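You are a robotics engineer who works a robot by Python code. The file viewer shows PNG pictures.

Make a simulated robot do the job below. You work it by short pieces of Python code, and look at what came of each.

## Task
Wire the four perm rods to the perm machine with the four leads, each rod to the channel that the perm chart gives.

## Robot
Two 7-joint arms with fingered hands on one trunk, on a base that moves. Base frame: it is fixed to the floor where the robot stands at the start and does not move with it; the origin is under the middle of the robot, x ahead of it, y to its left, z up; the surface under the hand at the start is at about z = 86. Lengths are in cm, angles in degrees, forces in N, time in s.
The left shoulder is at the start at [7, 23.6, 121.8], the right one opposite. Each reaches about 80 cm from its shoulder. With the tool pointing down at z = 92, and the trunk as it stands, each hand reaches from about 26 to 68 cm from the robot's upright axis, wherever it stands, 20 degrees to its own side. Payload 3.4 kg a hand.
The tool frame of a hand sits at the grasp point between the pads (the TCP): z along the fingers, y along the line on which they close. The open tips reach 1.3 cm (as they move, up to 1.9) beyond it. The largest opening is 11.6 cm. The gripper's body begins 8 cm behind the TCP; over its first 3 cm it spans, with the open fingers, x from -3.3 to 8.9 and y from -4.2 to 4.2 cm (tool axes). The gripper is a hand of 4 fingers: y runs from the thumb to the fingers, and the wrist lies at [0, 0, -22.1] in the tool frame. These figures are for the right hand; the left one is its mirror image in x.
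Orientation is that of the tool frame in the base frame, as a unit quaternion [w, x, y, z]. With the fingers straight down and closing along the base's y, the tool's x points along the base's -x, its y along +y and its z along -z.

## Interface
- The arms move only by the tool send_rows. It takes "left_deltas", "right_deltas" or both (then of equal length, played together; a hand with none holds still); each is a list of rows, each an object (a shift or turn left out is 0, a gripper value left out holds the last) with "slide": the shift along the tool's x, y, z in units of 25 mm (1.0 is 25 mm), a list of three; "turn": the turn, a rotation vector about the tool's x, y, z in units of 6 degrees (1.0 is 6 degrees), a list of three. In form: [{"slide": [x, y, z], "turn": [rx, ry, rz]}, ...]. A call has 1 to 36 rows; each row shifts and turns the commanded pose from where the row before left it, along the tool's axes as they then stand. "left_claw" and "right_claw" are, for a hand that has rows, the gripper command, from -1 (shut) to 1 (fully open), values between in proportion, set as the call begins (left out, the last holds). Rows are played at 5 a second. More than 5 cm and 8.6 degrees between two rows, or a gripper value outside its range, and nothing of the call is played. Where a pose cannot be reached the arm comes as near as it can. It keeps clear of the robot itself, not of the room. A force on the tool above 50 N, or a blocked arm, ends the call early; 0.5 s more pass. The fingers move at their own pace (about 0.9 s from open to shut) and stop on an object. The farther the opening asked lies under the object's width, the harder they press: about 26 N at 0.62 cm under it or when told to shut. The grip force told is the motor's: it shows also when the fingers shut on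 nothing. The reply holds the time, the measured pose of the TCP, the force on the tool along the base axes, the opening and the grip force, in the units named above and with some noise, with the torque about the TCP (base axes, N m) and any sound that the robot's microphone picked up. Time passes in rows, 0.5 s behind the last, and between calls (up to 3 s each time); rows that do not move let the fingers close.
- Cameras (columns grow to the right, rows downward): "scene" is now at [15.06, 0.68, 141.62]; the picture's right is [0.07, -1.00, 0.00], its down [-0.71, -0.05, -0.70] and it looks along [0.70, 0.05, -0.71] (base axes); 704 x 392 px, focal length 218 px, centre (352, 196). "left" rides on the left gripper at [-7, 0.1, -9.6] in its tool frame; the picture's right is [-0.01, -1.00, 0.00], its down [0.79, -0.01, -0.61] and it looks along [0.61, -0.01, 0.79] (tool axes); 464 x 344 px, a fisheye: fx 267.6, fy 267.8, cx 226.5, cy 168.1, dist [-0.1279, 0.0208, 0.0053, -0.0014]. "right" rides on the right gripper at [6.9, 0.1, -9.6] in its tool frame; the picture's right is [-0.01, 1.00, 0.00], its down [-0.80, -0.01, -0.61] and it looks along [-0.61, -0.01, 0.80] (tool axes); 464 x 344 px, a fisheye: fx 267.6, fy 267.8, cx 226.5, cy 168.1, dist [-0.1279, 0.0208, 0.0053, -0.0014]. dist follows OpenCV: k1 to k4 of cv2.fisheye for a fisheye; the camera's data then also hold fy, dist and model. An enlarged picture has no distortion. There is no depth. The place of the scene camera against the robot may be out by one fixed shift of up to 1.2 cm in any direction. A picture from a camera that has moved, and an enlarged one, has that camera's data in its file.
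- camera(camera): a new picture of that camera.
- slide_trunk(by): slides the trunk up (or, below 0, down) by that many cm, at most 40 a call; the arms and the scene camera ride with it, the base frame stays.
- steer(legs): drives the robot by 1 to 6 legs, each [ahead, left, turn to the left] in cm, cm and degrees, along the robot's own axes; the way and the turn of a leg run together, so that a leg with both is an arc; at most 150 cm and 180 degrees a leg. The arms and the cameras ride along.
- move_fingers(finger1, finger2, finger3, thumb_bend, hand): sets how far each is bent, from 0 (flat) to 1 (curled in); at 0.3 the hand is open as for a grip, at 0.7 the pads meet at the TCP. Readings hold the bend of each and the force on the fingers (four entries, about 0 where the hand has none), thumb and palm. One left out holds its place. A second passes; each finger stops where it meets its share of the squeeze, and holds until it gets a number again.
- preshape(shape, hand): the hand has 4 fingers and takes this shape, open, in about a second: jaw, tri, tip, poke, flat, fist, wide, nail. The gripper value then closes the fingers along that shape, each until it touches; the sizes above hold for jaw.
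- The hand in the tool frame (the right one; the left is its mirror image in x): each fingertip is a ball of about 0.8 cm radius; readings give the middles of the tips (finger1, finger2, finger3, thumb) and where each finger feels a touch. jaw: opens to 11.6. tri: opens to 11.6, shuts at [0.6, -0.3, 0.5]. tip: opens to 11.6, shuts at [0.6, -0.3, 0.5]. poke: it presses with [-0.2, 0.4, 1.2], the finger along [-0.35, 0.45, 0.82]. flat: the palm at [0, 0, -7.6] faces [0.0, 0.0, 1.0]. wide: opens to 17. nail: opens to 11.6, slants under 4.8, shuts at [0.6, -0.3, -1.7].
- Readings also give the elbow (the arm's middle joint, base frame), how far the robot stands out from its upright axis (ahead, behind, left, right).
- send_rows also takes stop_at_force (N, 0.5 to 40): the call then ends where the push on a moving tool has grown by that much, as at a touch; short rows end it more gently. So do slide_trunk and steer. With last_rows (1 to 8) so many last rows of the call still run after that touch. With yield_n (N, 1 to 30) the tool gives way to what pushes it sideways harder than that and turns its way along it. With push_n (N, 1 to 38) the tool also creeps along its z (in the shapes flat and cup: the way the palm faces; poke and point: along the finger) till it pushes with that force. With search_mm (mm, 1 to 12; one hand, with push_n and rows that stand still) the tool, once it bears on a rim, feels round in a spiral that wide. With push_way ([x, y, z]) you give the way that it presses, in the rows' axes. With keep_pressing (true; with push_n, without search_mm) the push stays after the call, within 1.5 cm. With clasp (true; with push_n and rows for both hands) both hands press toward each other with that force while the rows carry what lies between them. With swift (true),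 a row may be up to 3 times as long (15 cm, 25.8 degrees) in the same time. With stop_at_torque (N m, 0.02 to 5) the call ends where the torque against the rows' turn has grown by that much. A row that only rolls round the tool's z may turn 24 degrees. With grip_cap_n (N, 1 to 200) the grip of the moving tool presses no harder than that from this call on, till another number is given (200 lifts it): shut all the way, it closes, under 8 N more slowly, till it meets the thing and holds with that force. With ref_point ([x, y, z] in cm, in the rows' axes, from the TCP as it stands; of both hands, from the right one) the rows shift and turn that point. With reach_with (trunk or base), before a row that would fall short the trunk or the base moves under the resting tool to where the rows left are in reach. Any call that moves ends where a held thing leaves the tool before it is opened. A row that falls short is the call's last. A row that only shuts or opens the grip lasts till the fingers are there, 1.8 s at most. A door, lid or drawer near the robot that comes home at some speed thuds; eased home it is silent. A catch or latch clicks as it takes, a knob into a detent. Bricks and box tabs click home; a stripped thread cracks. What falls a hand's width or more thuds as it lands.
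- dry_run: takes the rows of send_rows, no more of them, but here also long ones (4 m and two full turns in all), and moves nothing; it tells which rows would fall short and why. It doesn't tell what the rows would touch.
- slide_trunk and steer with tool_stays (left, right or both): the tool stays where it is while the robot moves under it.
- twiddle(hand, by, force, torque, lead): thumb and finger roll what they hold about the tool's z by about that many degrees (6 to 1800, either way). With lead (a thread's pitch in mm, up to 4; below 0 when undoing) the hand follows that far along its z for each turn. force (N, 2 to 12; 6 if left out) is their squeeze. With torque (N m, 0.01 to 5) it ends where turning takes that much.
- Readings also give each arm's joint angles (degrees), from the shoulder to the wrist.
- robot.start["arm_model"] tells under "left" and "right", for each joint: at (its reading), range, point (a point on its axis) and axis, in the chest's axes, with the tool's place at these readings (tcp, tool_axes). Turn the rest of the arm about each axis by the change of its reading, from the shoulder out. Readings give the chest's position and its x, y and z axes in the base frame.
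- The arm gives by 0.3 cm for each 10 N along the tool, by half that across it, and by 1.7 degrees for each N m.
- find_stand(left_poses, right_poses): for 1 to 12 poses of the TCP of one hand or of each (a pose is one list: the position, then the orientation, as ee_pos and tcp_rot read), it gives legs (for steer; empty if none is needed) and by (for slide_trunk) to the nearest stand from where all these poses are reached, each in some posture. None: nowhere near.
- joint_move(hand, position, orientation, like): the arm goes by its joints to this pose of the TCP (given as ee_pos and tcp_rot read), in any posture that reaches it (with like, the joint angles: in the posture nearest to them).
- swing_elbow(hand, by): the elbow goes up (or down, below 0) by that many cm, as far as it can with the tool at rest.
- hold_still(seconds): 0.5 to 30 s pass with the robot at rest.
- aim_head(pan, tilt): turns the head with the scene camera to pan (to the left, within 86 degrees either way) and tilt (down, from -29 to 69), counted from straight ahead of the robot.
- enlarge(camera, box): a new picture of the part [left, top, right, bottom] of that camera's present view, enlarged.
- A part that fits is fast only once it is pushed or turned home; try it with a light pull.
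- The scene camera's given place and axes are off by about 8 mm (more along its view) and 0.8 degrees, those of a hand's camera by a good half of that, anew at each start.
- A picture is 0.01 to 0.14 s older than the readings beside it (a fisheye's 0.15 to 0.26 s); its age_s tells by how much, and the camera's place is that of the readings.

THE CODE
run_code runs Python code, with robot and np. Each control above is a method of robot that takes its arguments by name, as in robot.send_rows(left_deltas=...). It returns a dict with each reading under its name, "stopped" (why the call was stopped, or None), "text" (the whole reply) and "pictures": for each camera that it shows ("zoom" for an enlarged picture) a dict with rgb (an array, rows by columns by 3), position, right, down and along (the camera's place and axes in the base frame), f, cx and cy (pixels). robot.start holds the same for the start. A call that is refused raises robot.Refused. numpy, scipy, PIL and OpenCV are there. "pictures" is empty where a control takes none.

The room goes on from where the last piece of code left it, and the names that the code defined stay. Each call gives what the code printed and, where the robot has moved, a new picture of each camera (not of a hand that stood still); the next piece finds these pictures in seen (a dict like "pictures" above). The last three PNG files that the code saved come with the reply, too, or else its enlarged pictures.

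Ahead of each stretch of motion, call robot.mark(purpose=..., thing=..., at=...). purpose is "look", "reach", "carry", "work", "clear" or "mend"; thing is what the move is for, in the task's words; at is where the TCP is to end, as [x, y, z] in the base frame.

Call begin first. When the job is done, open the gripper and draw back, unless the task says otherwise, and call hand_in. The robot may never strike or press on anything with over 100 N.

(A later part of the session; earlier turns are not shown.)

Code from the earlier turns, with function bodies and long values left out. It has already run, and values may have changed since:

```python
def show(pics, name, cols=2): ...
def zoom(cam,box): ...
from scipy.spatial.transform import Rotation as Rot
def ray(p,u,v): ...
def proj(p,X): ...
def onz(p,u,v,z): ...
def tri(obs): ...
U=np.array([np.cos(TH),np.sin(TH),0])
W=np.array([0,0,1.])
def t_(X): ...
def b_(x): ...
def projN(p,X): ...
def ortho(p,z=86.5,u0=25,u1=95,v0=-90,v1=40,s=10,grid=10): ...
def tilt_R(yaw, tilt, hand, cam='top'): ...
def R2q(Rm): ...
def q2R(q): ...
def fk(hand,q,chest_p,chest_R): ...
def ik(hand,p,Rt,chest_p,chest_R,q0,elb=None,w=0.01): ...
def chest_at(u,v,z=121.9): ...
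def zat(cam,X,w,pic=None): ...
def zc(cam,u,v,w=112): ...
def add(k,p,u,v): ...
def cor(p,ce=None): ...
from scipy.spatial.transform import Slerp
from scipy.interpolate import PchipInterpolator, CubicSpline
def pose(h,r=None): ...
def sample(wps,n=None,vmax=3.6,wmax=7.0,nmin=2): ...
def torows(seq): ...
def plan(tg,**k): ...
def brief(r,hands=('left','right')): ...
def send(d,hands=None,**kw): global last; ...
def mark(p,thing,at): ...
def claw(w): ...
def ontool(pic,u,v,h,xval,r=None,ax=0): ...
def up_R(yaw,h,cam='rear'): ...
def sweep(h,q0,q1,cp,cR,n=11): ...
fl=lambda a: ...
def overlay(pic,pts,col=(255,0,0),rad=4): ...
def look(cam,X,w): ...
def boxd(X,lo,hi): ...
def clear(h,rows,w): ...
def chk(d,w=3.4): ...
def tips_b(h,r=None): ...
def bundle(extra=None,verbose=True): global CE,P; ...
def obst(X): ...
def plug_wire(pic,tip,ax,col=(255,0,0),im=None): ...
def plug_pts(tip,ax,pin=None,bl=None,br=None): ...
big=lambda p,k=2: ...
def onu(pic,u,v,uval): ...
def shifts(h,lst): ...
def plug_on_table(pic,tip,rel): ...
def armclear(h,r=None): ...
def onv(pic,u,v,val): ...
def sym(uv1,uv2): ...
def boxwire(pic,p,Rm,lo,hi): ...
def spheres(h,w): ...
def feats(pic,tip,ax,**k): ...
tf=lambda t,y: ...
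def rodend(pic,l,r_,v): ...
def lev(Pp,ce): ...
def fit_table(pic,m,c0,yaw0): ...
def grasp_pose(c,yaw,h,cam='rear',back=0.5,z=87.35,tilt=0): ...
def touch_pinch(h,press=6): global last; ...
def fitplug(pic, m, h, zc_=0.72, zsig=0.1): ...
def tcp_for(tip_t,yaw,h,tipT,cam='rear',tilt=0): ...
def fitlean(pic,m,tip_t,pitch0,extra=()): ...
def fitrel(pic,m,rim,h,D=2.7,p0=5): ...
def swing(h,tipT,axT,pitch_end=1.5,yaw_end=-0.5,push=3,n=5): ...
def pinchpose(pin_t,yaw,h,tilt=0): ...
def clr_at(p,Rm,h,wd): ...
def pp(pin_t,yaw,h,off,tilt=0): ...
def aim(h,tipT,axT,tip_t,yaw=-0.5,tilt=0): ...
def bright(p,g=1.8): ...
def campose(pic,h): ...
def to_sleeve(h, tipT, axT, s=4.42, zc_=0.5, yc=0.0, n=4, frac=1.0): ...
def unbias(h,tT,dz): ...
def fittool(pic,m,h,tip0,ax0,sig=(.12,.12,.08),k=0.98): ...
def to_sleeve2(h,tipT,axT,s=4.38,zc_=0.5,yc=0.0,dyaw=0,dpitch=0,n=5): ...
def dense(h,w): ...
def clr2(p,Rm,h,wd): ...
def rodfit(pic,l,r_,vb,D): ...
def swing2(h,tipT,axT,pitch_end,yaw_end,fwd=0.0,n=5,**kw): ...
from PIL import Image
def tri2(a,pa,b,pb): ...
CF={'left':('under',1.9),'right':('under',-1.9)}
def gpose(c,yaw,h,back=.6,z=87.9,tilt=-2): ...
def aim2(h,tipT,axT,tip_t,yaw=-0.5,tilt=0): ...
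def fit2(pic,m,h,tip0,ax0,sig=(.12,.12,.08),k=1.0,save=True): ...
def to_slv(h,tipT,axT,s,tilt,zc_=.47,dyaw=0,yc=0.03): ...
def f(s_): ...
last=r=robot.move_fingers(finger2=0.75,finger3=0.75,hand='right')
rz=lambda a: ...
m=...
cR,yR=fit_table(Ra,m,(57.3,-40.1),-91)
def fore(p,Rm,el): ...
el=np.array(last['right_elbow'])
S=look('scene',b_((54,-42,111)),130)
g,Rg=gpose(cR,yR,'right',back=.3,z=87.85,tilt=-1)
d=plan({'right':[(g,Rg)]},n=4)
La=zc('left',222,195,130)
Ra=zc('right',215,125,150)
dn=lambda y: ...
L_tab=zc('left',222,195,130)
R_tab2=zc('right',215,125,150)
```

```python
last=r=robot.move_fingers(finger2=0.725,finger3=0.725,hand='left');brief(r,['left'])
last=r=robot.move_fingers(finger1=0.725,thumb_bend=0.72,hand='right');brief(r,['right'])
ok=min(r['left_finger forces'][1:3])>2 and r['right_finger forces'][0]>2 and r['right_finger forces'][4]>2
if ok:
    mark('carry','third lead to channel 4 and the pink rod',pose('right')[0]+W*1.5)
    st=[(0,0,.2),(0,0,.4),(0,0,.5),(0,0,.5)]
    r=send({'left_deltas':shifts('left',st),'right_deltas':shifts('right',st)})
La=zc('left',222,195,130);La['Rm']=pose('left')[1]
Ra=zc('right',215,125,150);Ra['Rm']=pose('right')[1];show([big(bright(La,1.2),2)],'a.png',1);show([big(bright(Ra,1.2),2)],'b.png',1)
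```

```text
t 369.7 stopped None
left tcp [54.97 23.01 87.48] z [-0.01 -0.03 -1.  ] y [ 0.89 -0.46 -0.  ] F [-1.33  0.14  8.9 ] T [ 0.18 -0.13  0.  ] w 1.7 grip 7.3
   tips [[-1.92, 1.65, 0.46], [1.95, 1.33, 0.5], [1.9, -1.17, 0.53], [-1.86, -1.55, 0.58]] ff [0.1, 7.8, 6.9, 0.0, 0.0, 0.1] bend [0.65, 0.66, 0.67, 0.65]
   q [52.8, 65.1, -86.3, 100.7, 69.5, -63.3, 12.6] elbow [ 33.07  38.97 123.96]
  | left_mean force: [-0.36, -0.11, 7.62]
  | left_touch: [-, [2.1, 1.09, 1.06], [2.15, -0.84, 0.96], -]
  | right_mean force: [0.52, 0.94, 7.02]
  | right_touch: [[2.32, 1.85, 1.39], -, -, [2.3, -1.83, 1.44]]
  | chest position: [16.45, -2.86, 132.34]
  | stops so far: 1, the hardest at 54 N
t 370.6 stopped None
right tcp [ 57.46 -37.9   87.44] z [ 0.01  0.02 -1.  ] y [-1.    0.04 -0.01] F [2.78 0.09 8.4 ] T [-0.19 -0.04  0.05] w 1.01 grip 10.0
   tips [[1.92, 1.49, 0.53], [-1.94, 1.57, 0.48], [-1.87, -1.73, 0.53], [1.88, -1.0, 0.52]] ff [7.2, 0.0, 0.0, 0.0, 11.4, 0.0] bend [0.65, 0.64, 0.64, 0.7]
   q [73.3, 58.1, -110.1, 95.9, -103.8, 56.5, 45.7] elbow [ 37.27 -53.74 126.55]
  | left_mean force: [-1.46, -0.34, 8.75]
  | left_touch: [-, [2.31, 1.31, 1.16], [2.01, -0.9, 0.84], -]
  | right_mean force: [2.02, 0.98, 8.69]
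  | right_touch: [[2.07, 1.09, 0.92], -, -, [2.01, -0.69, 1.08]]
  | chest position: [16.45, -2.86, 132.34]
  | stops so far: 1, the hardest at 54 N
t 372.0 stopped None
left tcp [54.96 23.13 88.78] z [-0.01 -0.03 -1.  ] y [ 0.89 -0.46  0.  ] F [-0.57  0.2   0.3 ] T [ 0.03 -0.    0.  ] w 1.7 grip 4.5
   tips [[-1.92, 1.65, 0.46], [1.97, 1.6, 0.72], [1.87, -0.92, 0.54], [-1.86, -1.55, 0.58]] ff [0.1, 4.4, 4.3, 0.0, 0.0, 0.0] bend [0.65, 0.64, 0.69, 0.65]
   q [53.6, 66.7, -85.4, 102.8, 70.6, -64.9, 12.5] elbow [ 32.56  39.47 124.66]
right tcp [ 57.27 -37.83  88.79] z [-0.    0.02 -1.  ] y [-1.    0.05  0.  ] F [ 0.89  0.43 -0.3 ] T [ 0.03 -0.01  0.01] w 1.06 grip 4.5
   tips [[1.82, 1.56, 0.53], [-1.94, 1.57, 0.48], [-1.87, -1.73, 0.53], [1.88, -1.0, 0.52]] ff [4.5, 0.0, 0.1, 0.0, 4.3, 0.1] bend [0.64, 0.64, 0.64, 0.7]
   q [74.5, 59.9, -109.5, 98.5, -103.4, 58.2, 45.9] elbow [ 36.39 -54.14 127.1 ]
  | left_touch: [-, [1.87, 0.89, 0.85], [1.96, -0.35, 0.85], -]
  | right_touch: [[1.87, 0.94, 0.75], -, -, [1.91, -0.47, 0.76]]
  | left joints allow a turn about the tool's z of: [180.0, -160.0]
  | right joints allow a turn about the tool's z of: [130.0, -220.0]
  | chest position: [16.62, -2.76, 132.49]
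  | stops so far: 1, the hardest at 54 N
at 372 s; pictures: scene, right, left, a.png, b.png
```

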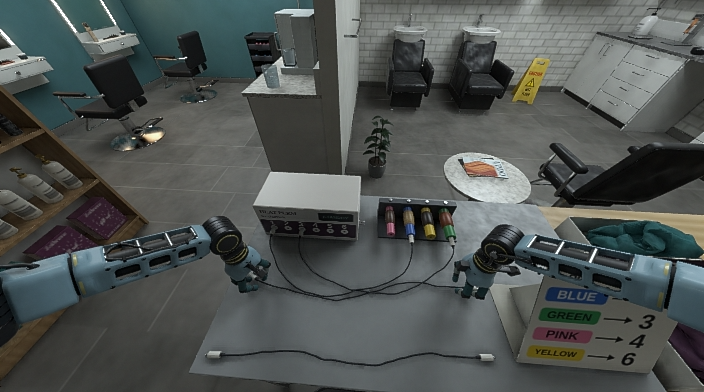

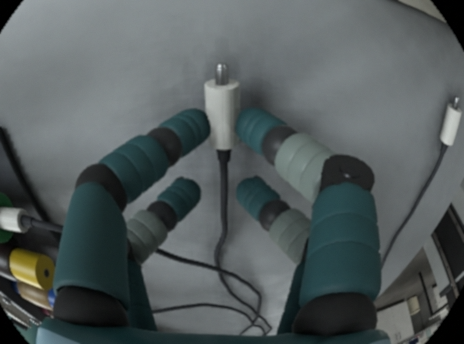

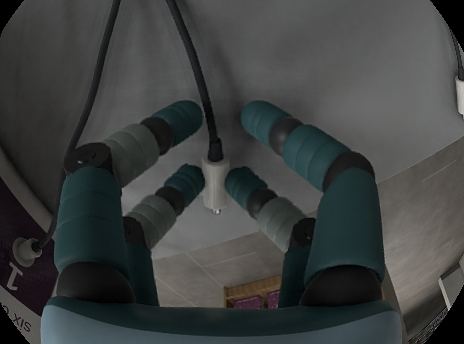

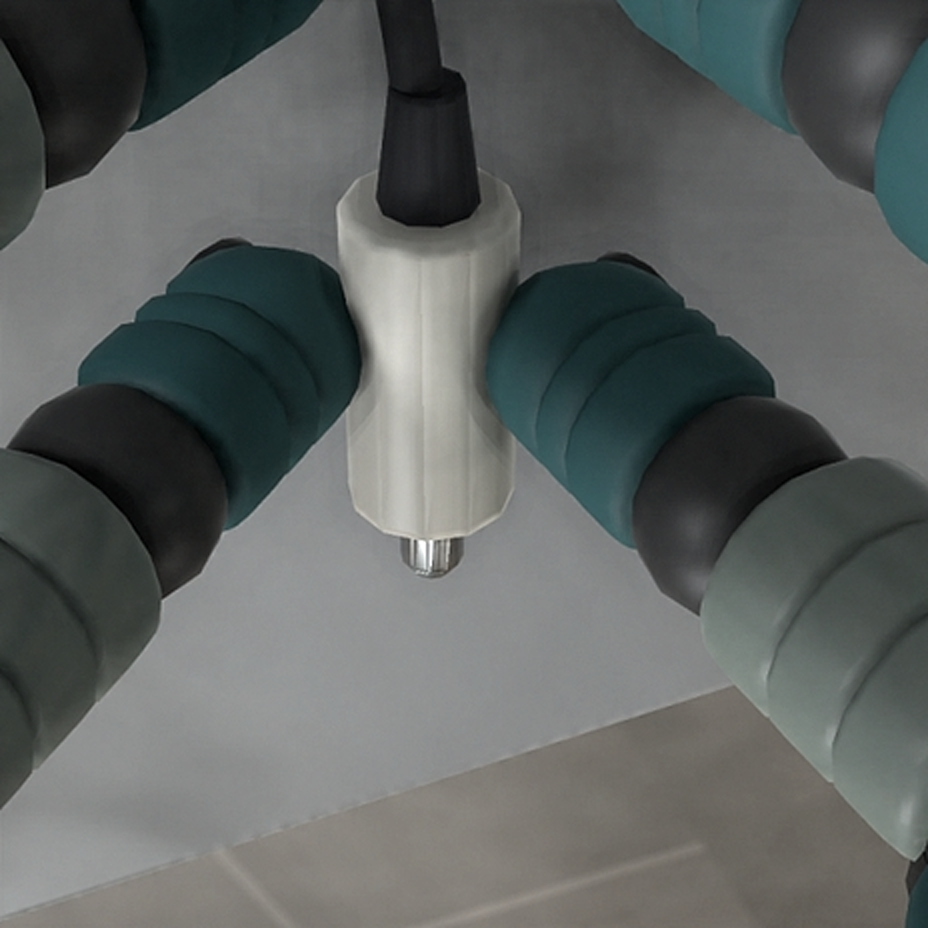

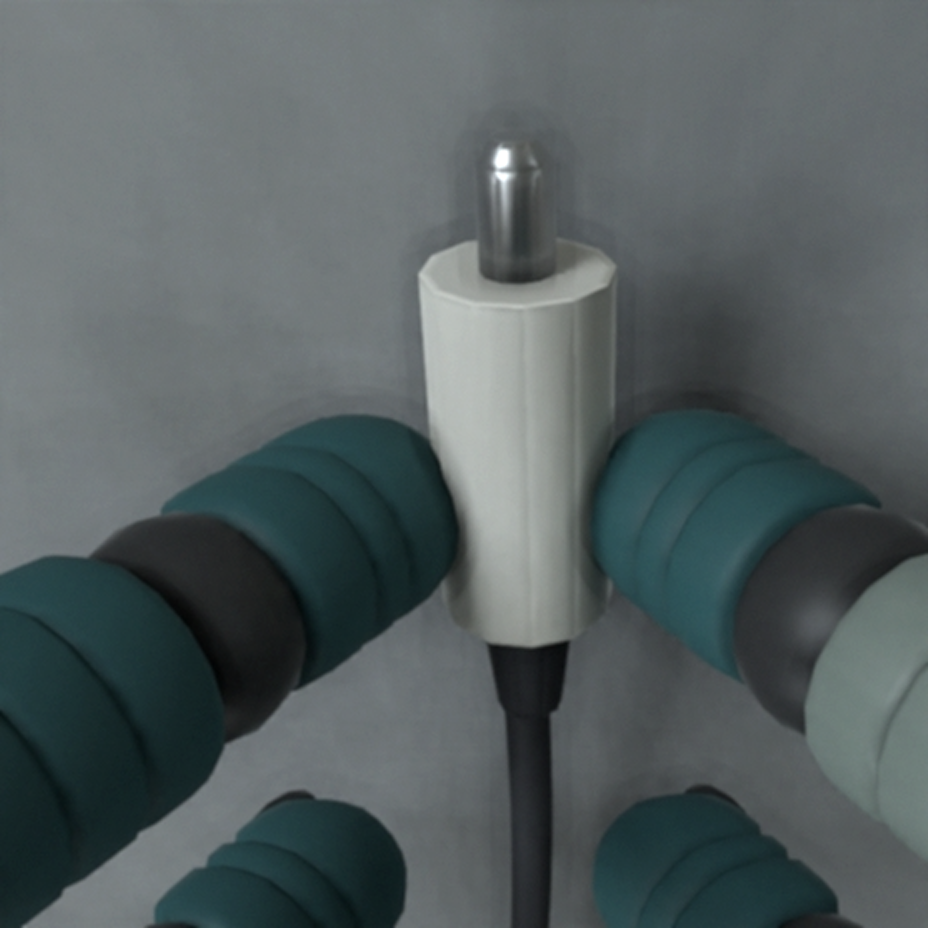

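```python
mL0=dict(front_v=562/2,front_l=371/2,front_r=541/2,back_l=360/2,back_r=549/2,back_w=285/2,rel_v=94/2,rel_u=454/2,pin_u=454/2)
mR0=dict(front_w=317/2,front_l=358/2,front_r=560/2,back_v=660/2,back_l=392/2,back_r=564/2,rel_v=730/2,rel_u=484/2,pin_u=453/2)
for k in (.98,1.0): fit2(L_tab,mL0,'left',np.array([4.2,0,.7]),np.array([1,0,0]),sig=(1,1,1),k=k,save=False)
print('left truth: tip .68 sleeve .83 pitch 0')
for k in (.98,1.0): fit2(R_tab2,mR0,'right',np.array([4.5,0,.7]),np.array([1,0,0]),sig=(1,1,1),k=k,save=False)
print('right truth: tip .655 sleeve .73 pitch 0')
mL=dict(front_v=540/2,front_l=349/2,front_r=516/2,back_l=336/2,back_r=522/2,back_w=257/2,rel_v=64/2,rel_u=426/2,pin_u=432/2)
mR=dict(front_w=308/2,front_l=418/2,front_r=617/2,back_v=647/2,back_l=443/2,back_r=614/2,rel_v=718/2,rel_u=528/2,pin_u=515/2)
fit2(La,mL,'left',np.array([4.2,0,.7]),np.array([1,0,0]),sig=(1,1,1),k=1.0,save=False)
fit2(Ra,mR,'right',np.array([4.5,0,.7]),np.array([1,0,0]),sig=(1,1,1),k=1.0,save=False)
```

```text
tipT [4.13 0.15 0.46] axT [ 1.    0.   -0.01] pitch -1.1 yaw 62.6 sleeveT [-0.22  0.13  0.52] res [ 0.1  0.3 -1.1  0.2  0.   0.3 -0.4 -0.   0.6 -0.1  0.1 -0.2]
tipT [4.35 0.15 0.66] axT [ 1.    0.   -0.01] pitch -1.1 yaw 62.6 sleeveT [0.   0.13 0.72] res [ 0.1  0.3 -1.1  0.2  0.   0.3 -0.5 -0.   0.6  0.2  0.2 -0. ]
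left truth: tip .68 sleeve .83 pitch 0
tipT [ 4.61 -0.09  0.45] axT [ 1.   -0.   -0.03] pitch 0.4 yaw -92.2 sleeveT [ 0.26 -0.07  0.58] res [-0.3  0.3 -0.2  0.9  0.3 -0.3 -0.6 -0.  -0.1  0.1 -0.1 -0.2]
tipT [ 4.56 -0.1   0.66] axT [ 1.   -0.   -0.03] pitch 0.5 yaw -92.2 sleeveT [ 0.21 -0.08  0.78] res [-0.3  0.3 -0.2  0.9  0.3 -0.3 -0.6 -0.  -0.1  0.1 -0.1 -0. ]
right truth: tip .655 sleeve .73 pitch 0
tipT [4.17 0.31 0.77] axT [ 1.    0.   -0.03] pitch -0.5 yaw 62.6 sleeveT [-0.18  0.3   0.89] res [-0.1 -0.3 -0.1 -0.8  0.4 -0.4  0.5  0.3  0.4 -0.   0.3  0.1]
tipT [4.53 0.35 0.82] axT [ 1.   -0.   -0.03] pitch 0.4 yaw -92.3 sleeveT [0.18 0.37 0.94] res [-0.4  0.4 -0.   1.3 -0.2 -1.3 -0.8  1.1 -0.   0.   0.4  0.1]
at 372 s; pictures: none, as the robot has not moved
```

```python
KF={'left':1.005,'right':.998}
tL=np.array([4.2,.31,.79]);aL=np.array([1,0,-.045]);tR=np.array([4.53,.35,.81]);aR=np.array([1,0,-.025])
def cpose(h,tipT,c,yaw,tilt=-2):
    Rm=tilt_R(yaw,tilt,h,CF[h][0]);return b_(c)-Rm@(tipT-np.array([2.3,0,0])),Rm
eL=aim2('left',tL,aL,(70.45,7.64,91.47),tilt=-2);eR=aim2('right',tR,aR,(70.35,-17.43,91.47),tilt=-1)
wl=[cpose('left',tL,(52.8,29.0,89.5),70),cpose('left',tL,(47.5,31.8,90.5),76),cpose('left',tL,(51.5,24,93.5),54),cpose('left',tL,(62.3,9.3,93.3),12),eL]
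wr=[cpose('right',tR,(54.3,-36.3,89.5),-90,-1),cpose('right',tR,(47.5,-34,90.5),-84,-1),cpose('right',tR,(51.5,-28,93.5),-56,-1),cpose('right',tR,(62.3,-18.6,93.3),-12,-1),eR]
def plan2(wl,wr,seg):
    # same timing for both hands: seg = rows per segment
    out={};t=np.concatenate([[0],np.cumsum(seg)]).astype(float);n=int(round(t[-1]))+2
    k=np.arange(n)+.5;w=np.minimum(1,np.minimum(k,n-k)/2.0);s=np.concatenate([[0],np.cumsum(w)]);s=s/s[-1]*t[-1];s[-1]=t[-1];S={}
    for h,wp in (('left',wl),('right',wr)):
        wp=[pose(h)]+wp;ps=PchipInterpolator(t,np.array([x[0] for x in wp]))(s);rs=Slerp(t,Rot.from_matrix(np.array([x[1] for x in wp])))(np.clip(s,0,t[-1])).as_matrix()
        S[h]=list(zip(ps,rs));out[h+'_deltas']=torows(S[h])
    return out,S
d,S=plan2(wl,wr,[2.6,3,4.2,6.2,3.5]);chk(d,1.6)
print([round(float(np.linalg.norm((a[0]+a[1]@(tL-[4.7,0,0]))-(b[0]+b[1]@(tR-[4.7,0,0])))),1) for a,b in zip(S['left'],S['right'])])
for h in S: print(h,max(np.linalg.norm(x.get('turn',[0]))*6 for x in d[h+'_deltas']),max(np.linalg.norm(x.get('slide',[0]))*2.5 for x in d[h+'_deltas']))
Zd=look('scene',b_((39,-6,86.3)),400);Image.fromarray(ortho(cor(Zd),z=86.3,u0=32,u1=62,v0=-46,v1=32,s=15,grid=5)).save('a.png')
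```

```text
left 22 rows; clearance {'machine': (1.6, 'body', 21), 'table': (1.6, 'tip', 0)}
right 22 rows; clearance {'machine': (5.0, 'knuckle', 21), 'rods': (3.0, 'mid', 21), 'rack': (9.1, 'camera', 21), 'chart': (4.8, 'camera', 4), 'table': (1.6, 'tip', 0)}
every row is in reach
[60.2, 60.2, 60.3, 60.5, 60.8, 61.0, 61.1, 61.0, 59.3, 55.9, 52.0, 48.2, 44.7, 40.8, 36.7, 32.9, 29.7, 27.5, 26.3, 25.5, 25.0, 25.0, 25.1]
left 6.604838709677445 3.073446619667969
right 6.919354838709691 3.0265429227926264
at 372 s; pictures: scene, a.png
```

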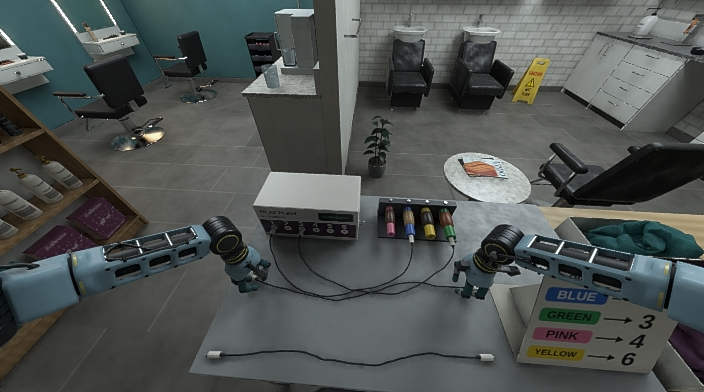

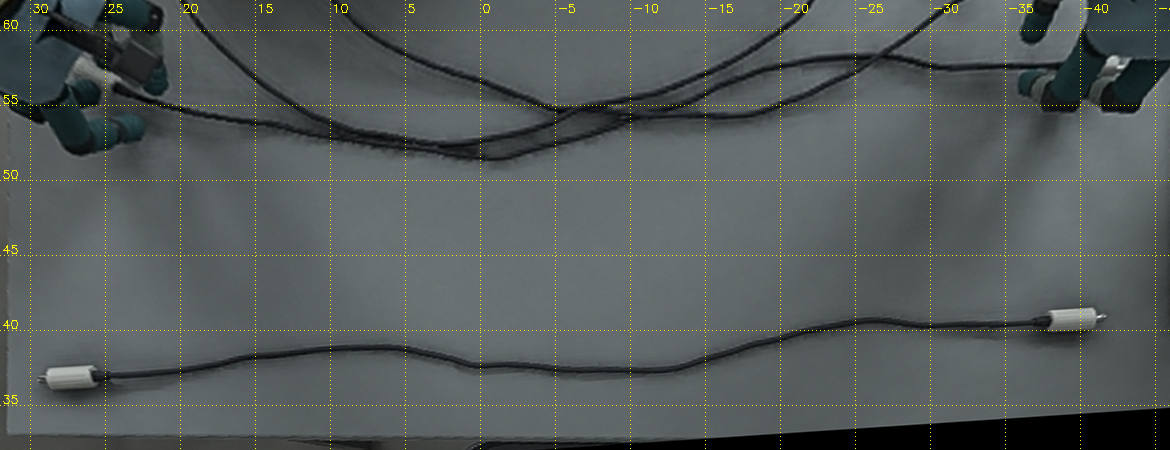

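```python
eL=aim2('left',tL,aL,(70.45,7.64,91.47),tilt=4);eR=aim2('right',tR,aR,(70.35,-17.43,91.47),tilt=5)
wl[3]=cpose('left',tL,(62.3,9.3,93.1),12,2);wr[3]=cpose('right',tR,(62.3,-18.6,93.1),-12,3);wl[4]=eL;wr[4]=eR
d,S=plan2(wl,wr,[2.6,3,4.2,6.2,3.5]);chk(d,1.6)
mark('carry','third lead to channel 4 and the pink rod',eR[0])
r=send(d);armclear('right')
La=zc('left',222,210,140);La['Rm']=pose('left')[1]
Ra=zc('right',222,85,160);Ra['Rm']=pose('right')[1];show([big(bright(La,1.5),2)],'a.png',1);show([big(bright(Ra,1.2),2)],'b.png',1)
```

```text
left 22 rows; clearance {'machine': (2.6, 'knuckle', 21), 'table': (1.6, 'tip', 0)}
right 22 rows; clearance {'machine': (5.3, 'knuckle', 21), 'rods': (3.1, 'tip', 21), 'chart': (4.8, 'camera', 4), 'table': (1.6, 'tip', 0)}
every row is in reach
t 376.8 stopped None
left tcp [66.08  7.91 91.88] z [ 0.06 -0.   -1.  ] y [-0.01 -1.    0.  ] F [ 0.19  0.25 -0.6 ] T [ 0.    0.03 -0.01] w 1.72 grip 4.2
   tips [[-1.92, 1.65, 0.46], [1.86, 1.6, 0.84], [1.81, -0.87, 0.57], [-1.86, -1.55, 0.58]] ff [0.0, 3.9, 3.9, 0.1, 0.1, 0.1] bend [0.65, 0.63, 0.7, 0.65]
   q [63.5, 34.7, -85.0, 83.0, 66.4, -74.9, -40.0] elbow [ 43.5   28.57 122.03]
right tcp [ 65.9  -17.08  91.91] z [ 0.09  0.01 -1.  ] y [-0.01 -1.   -0.01] F [-0.41  0.35 -0.9 ] T [ 0.03 -0.01  0.  ] w 1.03 grip 4.2
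   tips [[1.82, 1.56, 0.53], [-1.94, 1.57, 0.48], [-1.87, -1.73, 0.53], [1.85, -0.87, 0.63]] ff [4.3, 0.0, 0.0, 0.0, 4.2, 0.0] bend [0.64, 0.64, 0.64, 0.7]
   q [79.1, 22.6, -108.0, 79.7, -101.6, 63.7, -27.6] elbow [ 46.76 -39.73 126.68]
  | left_touch: [-, [1.89, 1.04, 0.95], [1.91, -0.23, 0.87], -]
  | right_touch: [[1.94, 0.98, 0.64], -, -, [1.91, -0.42, 0.68]]
  | left joints allow a turn about the tool's z of: [130.0, -250.0]
  | right joints allow a turn about the tool's z of: [200.0, -140.0]
  | chest position: [16.72, -2.78, 132.41]
  | stops so far: 1, the hardest at 54 N
forearm axis to chart 17.2
at 377 s; pictures: scene, right, left, a.png, b.png
```

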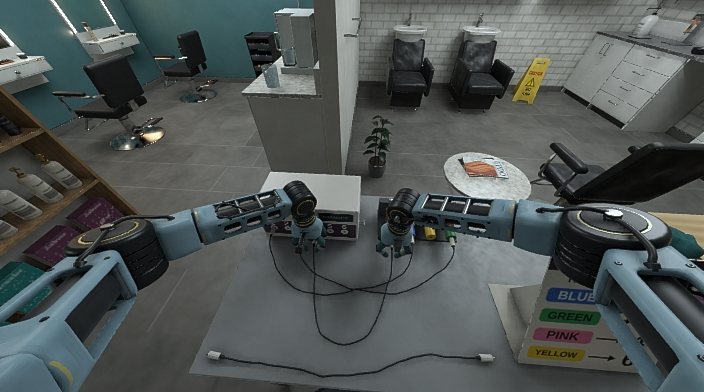

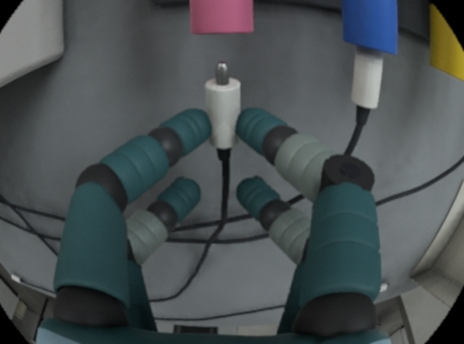

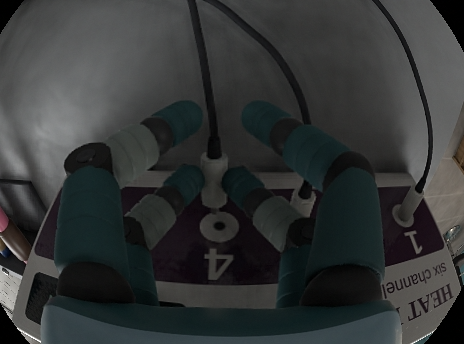

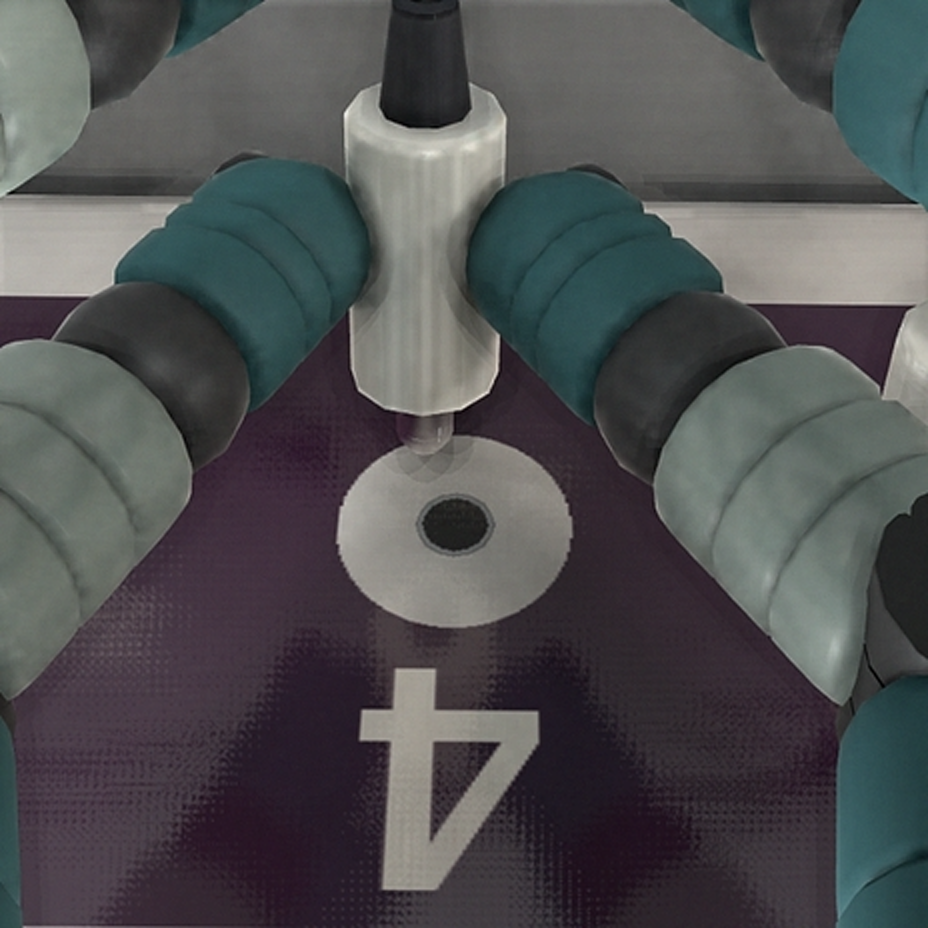

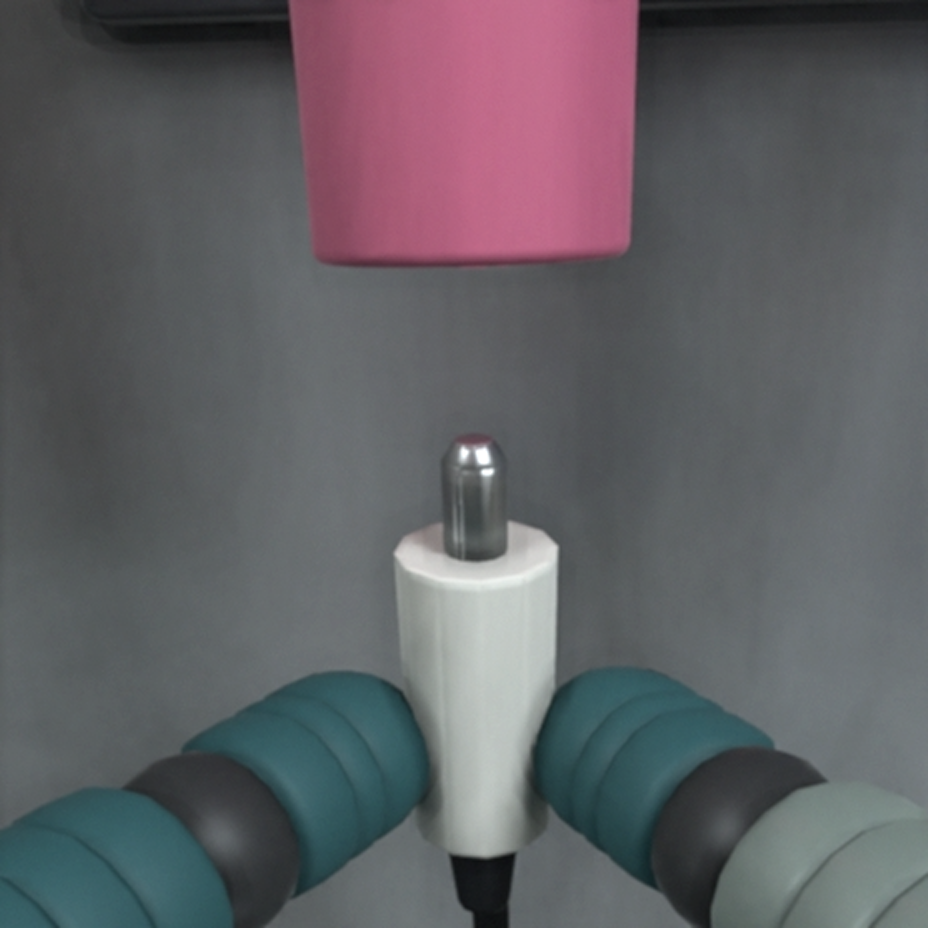

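```python
mL=dict(front_v=416/2,front_l=352/2,front_r=500/2,back_l=343/2,back_r=508/2,back_w=152/2,rel_u=426/2,pin_u=426/2)
tL,aL=fit2(La,mL,'left',tL,aL,sig=(.15,.5,.15),k=KF['left'],save=False);pc,Rm=campose(La,'left');print('left tcp',t_(pc),'tip',t_(pc+Rm@tL))
for u in (71.5,71.65,71.8):
    print(onu(La,455/2,524/2,u),'ring D %.2f'%np.linalg.norm(onu(La,337/2,528/2,u)-onu(La,573/2,528/2,u)))
mR=dict(front_w=587/2,front_l=394/2,front_r=559/2,back_v=858/2,rel_v=913/2,rel_u=485/2,pin_u=474/2,front_v=520/2)
tR,aR=fit2(Ra,mR,'right',tR,aR,sig=(.15,.5,.1),k=KF['right'],save=False);pc,Rm=campose(Ra,'right');print('right tcp',t_(pc),'tip',t_(pc+Rm@tR))
for D in (2.35,2.4,2.45): rodfit(Ra,314/2,631/2,266/2,D)
Rb=zc('right',368,75,110);Rb['Rm']=Ra['Rm'];show([big(bright(Rb,1.1),2)],'b.png',1)
```

```text
tipT [4.28 0.44 0.82] axT [ 1.    0.01 -0.08] pitch 8.4 yaw -1.4 sleeveT [-0.06  0.39  1.19] res [ 0.  -0.3  0.2 -0.1  0.5 -0.  -0.3 -0.   0.5  0.3  0.2]
left tcp [66.23  7.82 91.94] tip [70.55  7.33 91.39]
[71.5   7.6  91.69] ring D 2.36
[71.65  7.6  91.58] ring D 2.38
[71.8   7.59 91.47] ring D 2.41
tipT [4.5  0.36 0.81] axT [ 1.   -0.   -0.06] pitch 9.0 yaw -0.5 sleeveT [0.16 0.37 1.1 ] res [-0.3  0.5 -0.6  1.1 -0.6  0.   0.1 -0.2 -0.2  0.   0. ]
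right tcp [ 65.81 -17.05  91.93] tip [ 70.36 -17.45  91.53]
face [ 71.67 -17.49  91.59]
face [ 71.66 -17.48  91.37]
face [ 71.65 -17.48  91.16]
at 377 s; pictures: b.png
```

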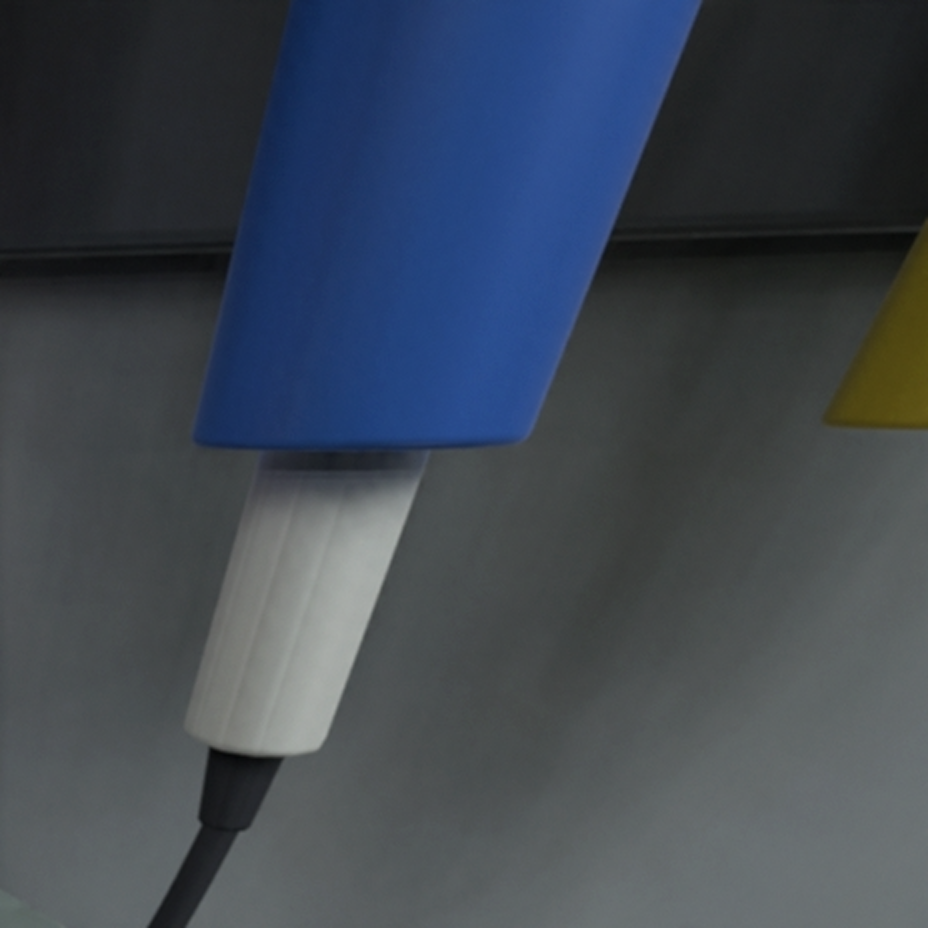

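```python
mb=dict(front_w=473/2,front_l=252/2,front_r=425/2,back_v=757/2,back_l=184/2,back_r=329/2,rel_v=833/2,rel_u=225/2)
tb,ab=fit2(Rb,mb,'right',np.array([6.5,6.8,.8]),np.array([1,0,.08]),sig=(2,2,2),k=KF['right']);pc,Rm=campose(Rb,'right');print('blue tip',t_(pc+Rm@tb),'mid',t_(pc+Rm@(tb-2.3*ab)),'tcp',t_(pc))
```

```text
tipT [6.61 6.84 1.18] axT [ 1.   -0.06  0.02] pitch 4.3 yaw 3.0 sleeveT [2.27 7.11 1.11] res [-1.4  0.8 -0.7  3.1  0.4 -2.5 -1.6  2.2  0.1  0.   0.2]
blue tip [ 72.43 -23.95  91.31] mid [ 70.14 -24.07  91.14] tcp [ 65.81 -17.05  91.93]
at 377 s; pictures: fit.png
```

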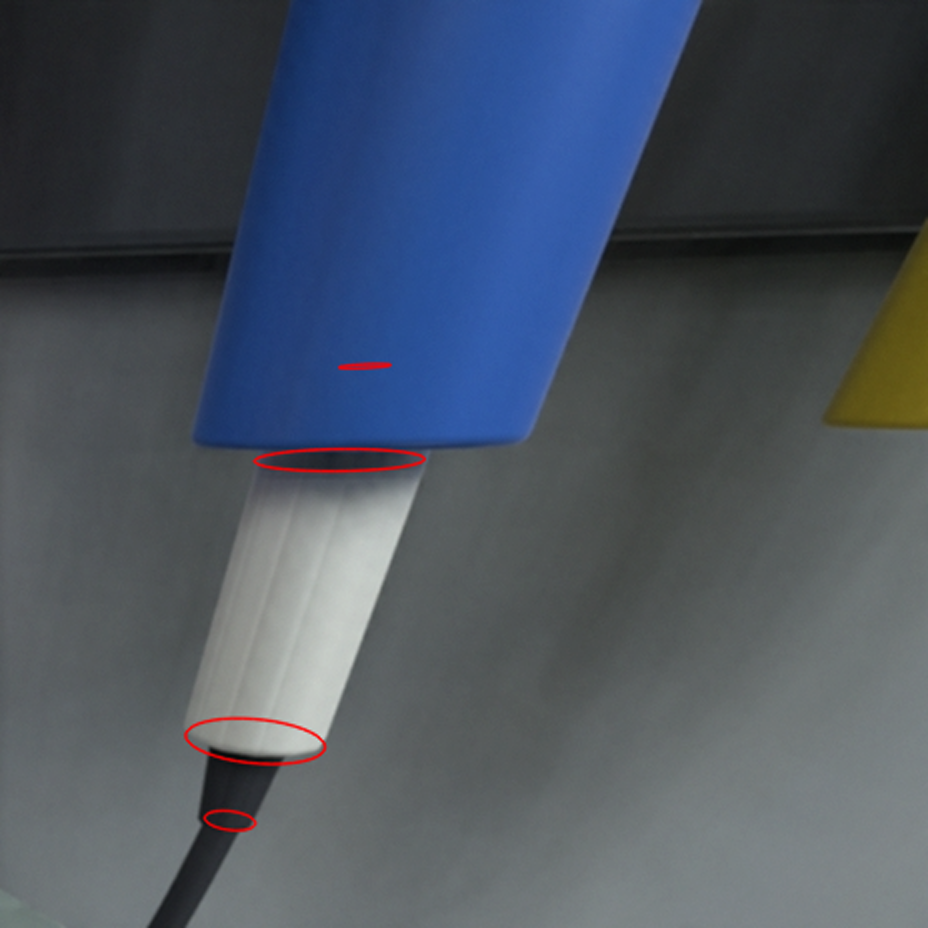

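```python
mark('work','third lead into channel 4',pose('left')[0]+b_((1.5,.27,0)))
r=send({'left_deltas':shifts('left',[(.22,.09,.01),(.32,.12,.02),(.22,.07,0)]),'right_deltas':shifts('right',[(.22,-.01,-.07),(.33,-.02,-.09),(.25,0,-.05)])})
La=zc('left',222,210,140);La['Rm']=pose('left')[1]
Ra=zc('right',222,85,160);Ra['Rm']=pose('right')[1];show([big(bright(La,1.5),2)],'a.png',1);show([big(bright(Ra,1.2),2)],'b.png',1)
```

```text
t 378.0 stopped None
left tcp [66.9   8.11 92.08] z [ 0.07 -0.   -1.  ] y [-0.01 -1.    0.  ] F [ 0.48  0.15 -0.8 ] T [-0.01  0.03 -0.04] w 1.72 grip 3.7
   tips [[-1.92, 1.65, 0.46], [1.86, 1.6, 0.84], [1.81, -0.87, 0.57], [-1.86, -1.55, 0.58]] ff [0.0, 4.0, 3.8, 0.0, 0.0, 0.0] bend [0.65, 0.63, 0.7, 0.65]
   q [64.4, 33.8, -85.8, 80.6, 67.4, -74.1, -41.3] elbow [ 43.73  28.1  122.06]
right tcp [ 66.7  -17.05  91.79] z [ 0.09  0.01 -1.  ] y [-0.01 -1.   -0.01] F [ 0.88 -0.52 -0.8 ] T [-0.03 -0.04 -0.02] w 1.03 grip 4.6
   tips [[1.82, 1.56, 0.53], [-1.94, 1.57, 0.48], [-1.87, -1.73, 0.53], [1.85, -0.87, 0.63]] ff [4.1, 0.0, 0.1, 0.0, 4.2, 0.0] bend [0.64, 0.64, 0.64, 0.7]
   q [78.5, 21.4, -107.7, 76.8, -101.0, 63.3, -29.3] elbow [ 47.27 -39.15 126.51]
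  | left_touch: [-, [1.85, 1.18, 1.05], [1.89, -0.2, 0.85], -]
  | right_touch: [[1.92, 0.99, 0.63], -, -, [1.83, -0.41, 0.67]]
  | left joints allow a turn about the tool's z of: [130.0, -260.0]
  | right joints allow a turn about the tool's z of: [200.0, -140.0]
  | chest position: [16.74, -2.7, 132.47]
  | stops so far: 1, the hardest at 54 N
at 378 s; pictures: scene, right, left, a.png, b.png
```

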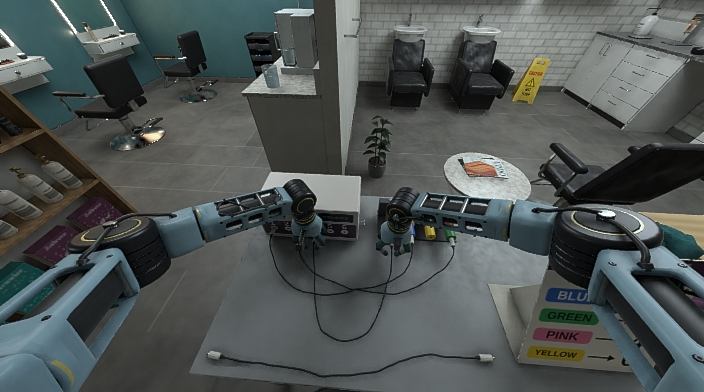

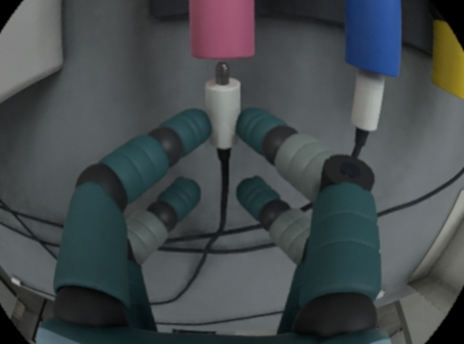

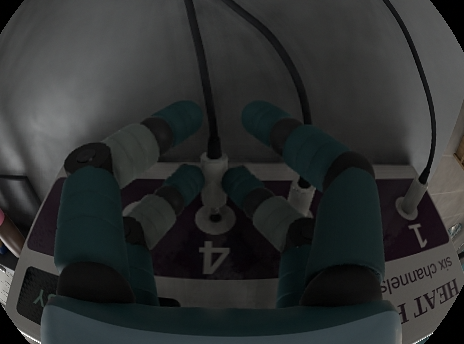

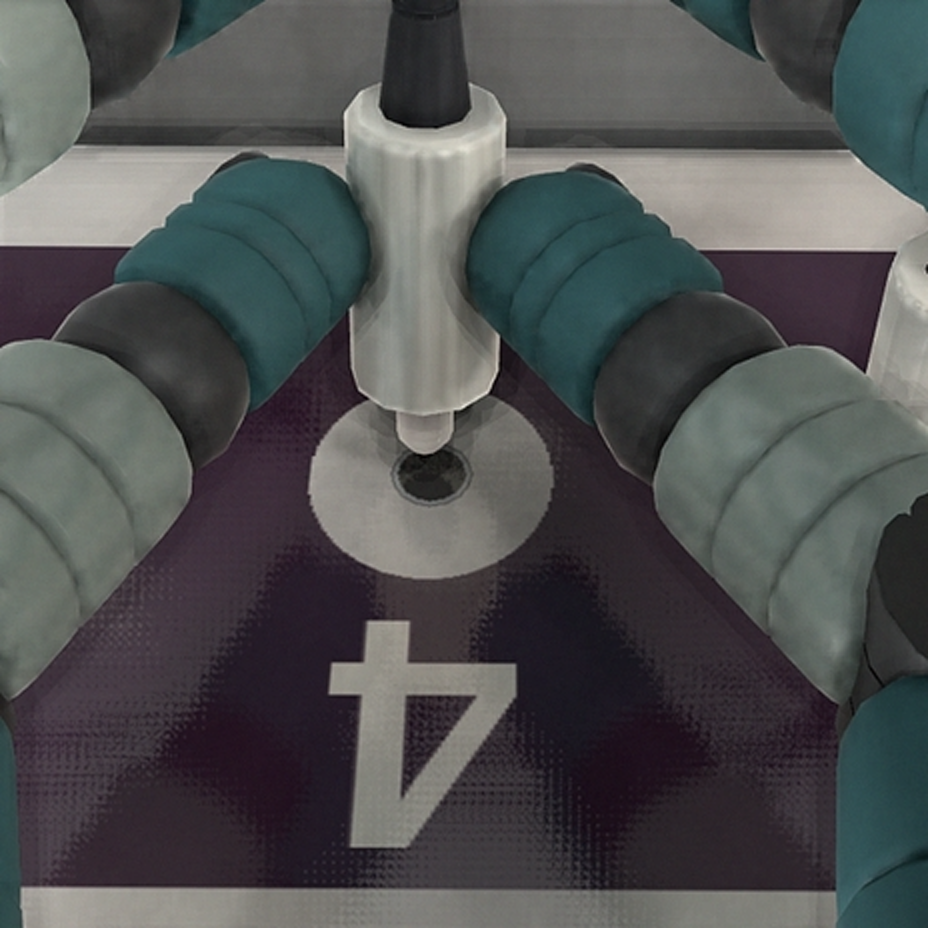

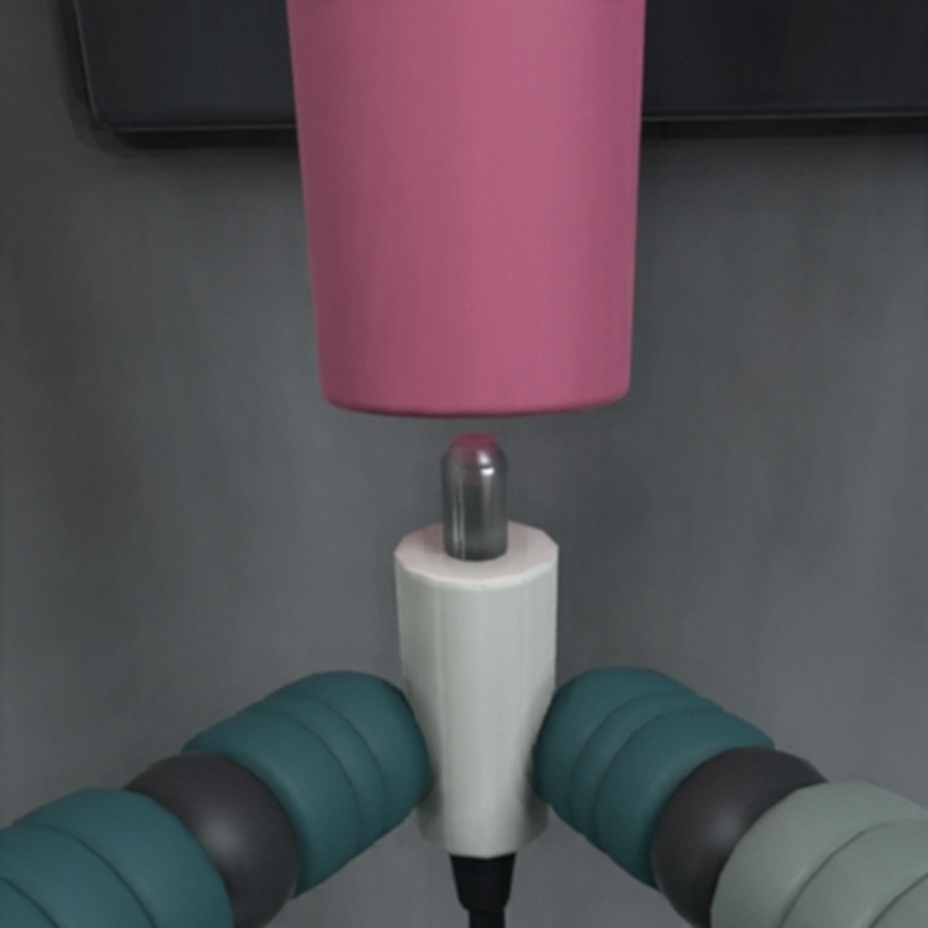

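```python
pc,Rm=campose(La,'left');print('left tcp',t_(pc),'tip',t_(pc+Rm@tL))
for u in (71.65,71.8,71.95):
    print(onu(La,432/2,477/2,u),'ring D %.2f'%np.linalg.norm(onu(La,308/2,480/2,u)-onu(La,554/2,480/2,u)))
pc,Rm=campose(Ra,'right');print('right tcp',t_(pc),'tip',t_(pc+Rm@tR))
for D in (2.4,): rodfit(Ra,321/2,630/2,417/2,D)
```

```text
left tcp [66.96  8.17 92.03] tip [71.28  7.69 91.49]
[71.65  7.73 91.67] ring D 2.41
[71.8   7.72 91.55] ring D 2.44
[71.95  7.71 91.43] ring D 2.47
right tcp [ 66.63 -16.91  91.81] tip [ 71.18 -17.31  91.41]
face [ 71.59 -17.38  91.55]
at 378 s; pictures: none, as the robot has not moved
```

```python
r=send({'left_deltas':shifts('left',[(.14,.02,.03),(.12,.02,.02)]+[(.09,0,0)]*9)},stop_at_force=2.4)
La=zc('left',222,210,140);La['Rm']=pose('left')[1];show([big(bright(La,1.5),2)],'a.png',1)
```

```text
t 379.4 stopped stopped in row 5 (left hand): the held thing left the tool; the commanded pose is now the measured one
left tcp [67.18  8.21 92.03] z [ 0.07 -0.   -1.  ] y [-0.01 -1.    0.  ] F [ 0.46 -0.8  -0.1 ] T [0.02 0.   0.01] w 1.72 grip 0.0
   tips [[-1.92, 1.65, 0.46], [1.91, 1.12, 0.64], [1.88, -0.19, 0.45], [-1.86, -1.55, 0.58]] ff [0.0, 0.0, 0.1, 0.0, 0.0, 0.0] bend [0.65, 0.67, 0.73, 0.65]
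   q [64.6, 33.4, -85.6, 79.5, 67.7, -74.1, -42.0] elbow [ 43.66  28.06 122.11]
  | right_touch: [[1.9, 0.97, 0.64], -, -, [1.87, -0.35, 0.65]]
  | left joints allow a turn about the tool's z of: [130.0, -260.0]
  | chest position: [16.75, -2.7, 132.47]
  | stops so far: 1, the hardest at 54 N
  | stopped in row 5 (left hand): the held thing left the tool; the commanded pose is now the measured one
at 379 s; pictures: scene, left, a.png
```

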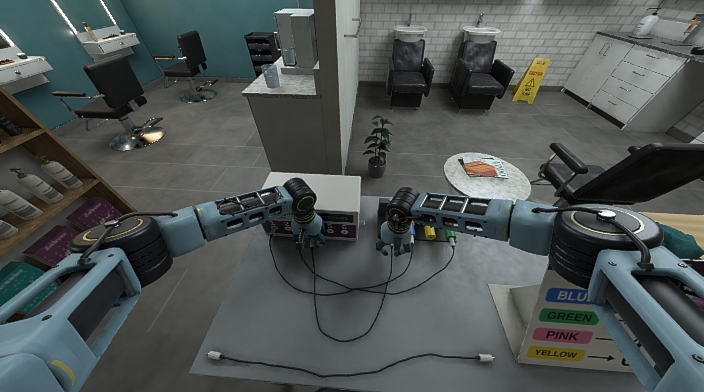

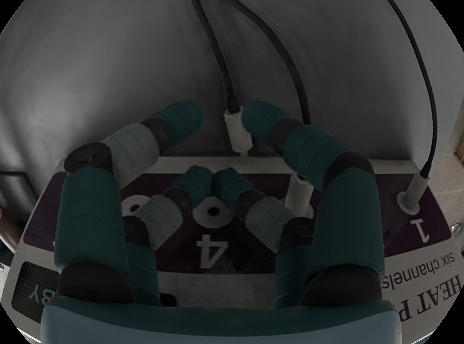

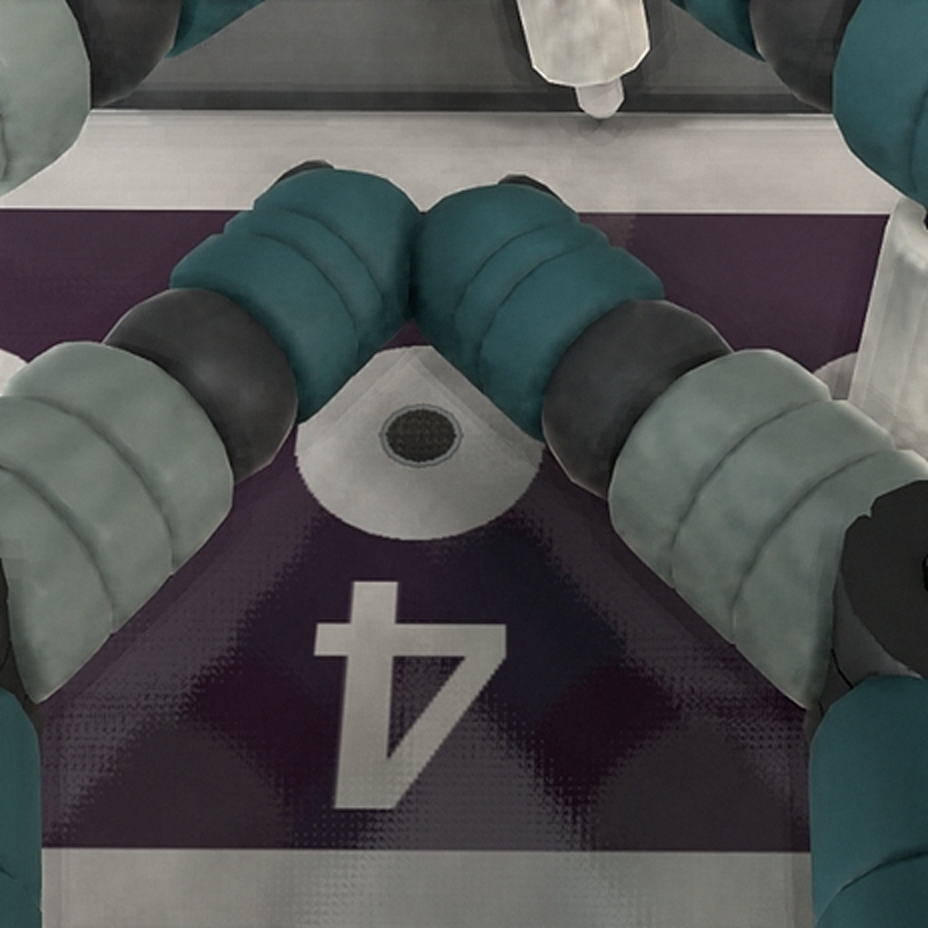

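```python
mark('work','third lead into the pink rod',pose('right')[0]+U*.6)
r=send({'right_deltas':shifts('right',[(.12,0,0),(.11,0,0),(.08,0,0)]+[(.05,0,0)]*9)},stop_at_force=1.8)
Ra=zc('right',222,85,160);Ra['Rm']=pose('right')[1];show([big(bright(Ra,1.2),2)],'b.png',1)
```

```text
t 381.6 stopped stopped in row 8 (right hand): the force on the tool changed by as much as was asked; the commanded pose now lies on the row's line, as far along as the tool got
right tcp [ 67.1  -17.07  91.73] z [ 0.09  0.01 -1.  ] y [-0.01 -1.   -0.01] F [-1.84 -0.1  -0.1 ] T [-0.02  0.01  0.  ] w 0.97 grip 4.3
   tips [[1.82, 1.56, 0.53], [-1.94, 1.57, 0.48], [-1.87, -1.73, 0.53], [1.85, -0.87, 0.63]] ff [4.2, 0.1, 0.0, 0.1, 3.9, 0.0] bend [0.64, 0.64, 0.64, 0.7]
   q [78.3, 20.8, -107.5, 75.3, -100.6, 63.3, -30.2] elbow [ 47.2  -39.29 126.42]
  | right_touch: [[1.91, 1.05, 0.69], -, -, [1.9, -0.32, 0.64]]
  | right joints allow a turn about the tool's z of: [210.0, -140.0]
  | chest position: [16.72, -2.71, 132.47]
  | stops so far: 1, the hardest at 54 N
  | stopped in row 8 (right hand): the force on the tool changed by as much as was asked; the commanded pose now lies on the row's line, as far along as the tool got
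at 382 s; pictures: scene, right, b.png
```

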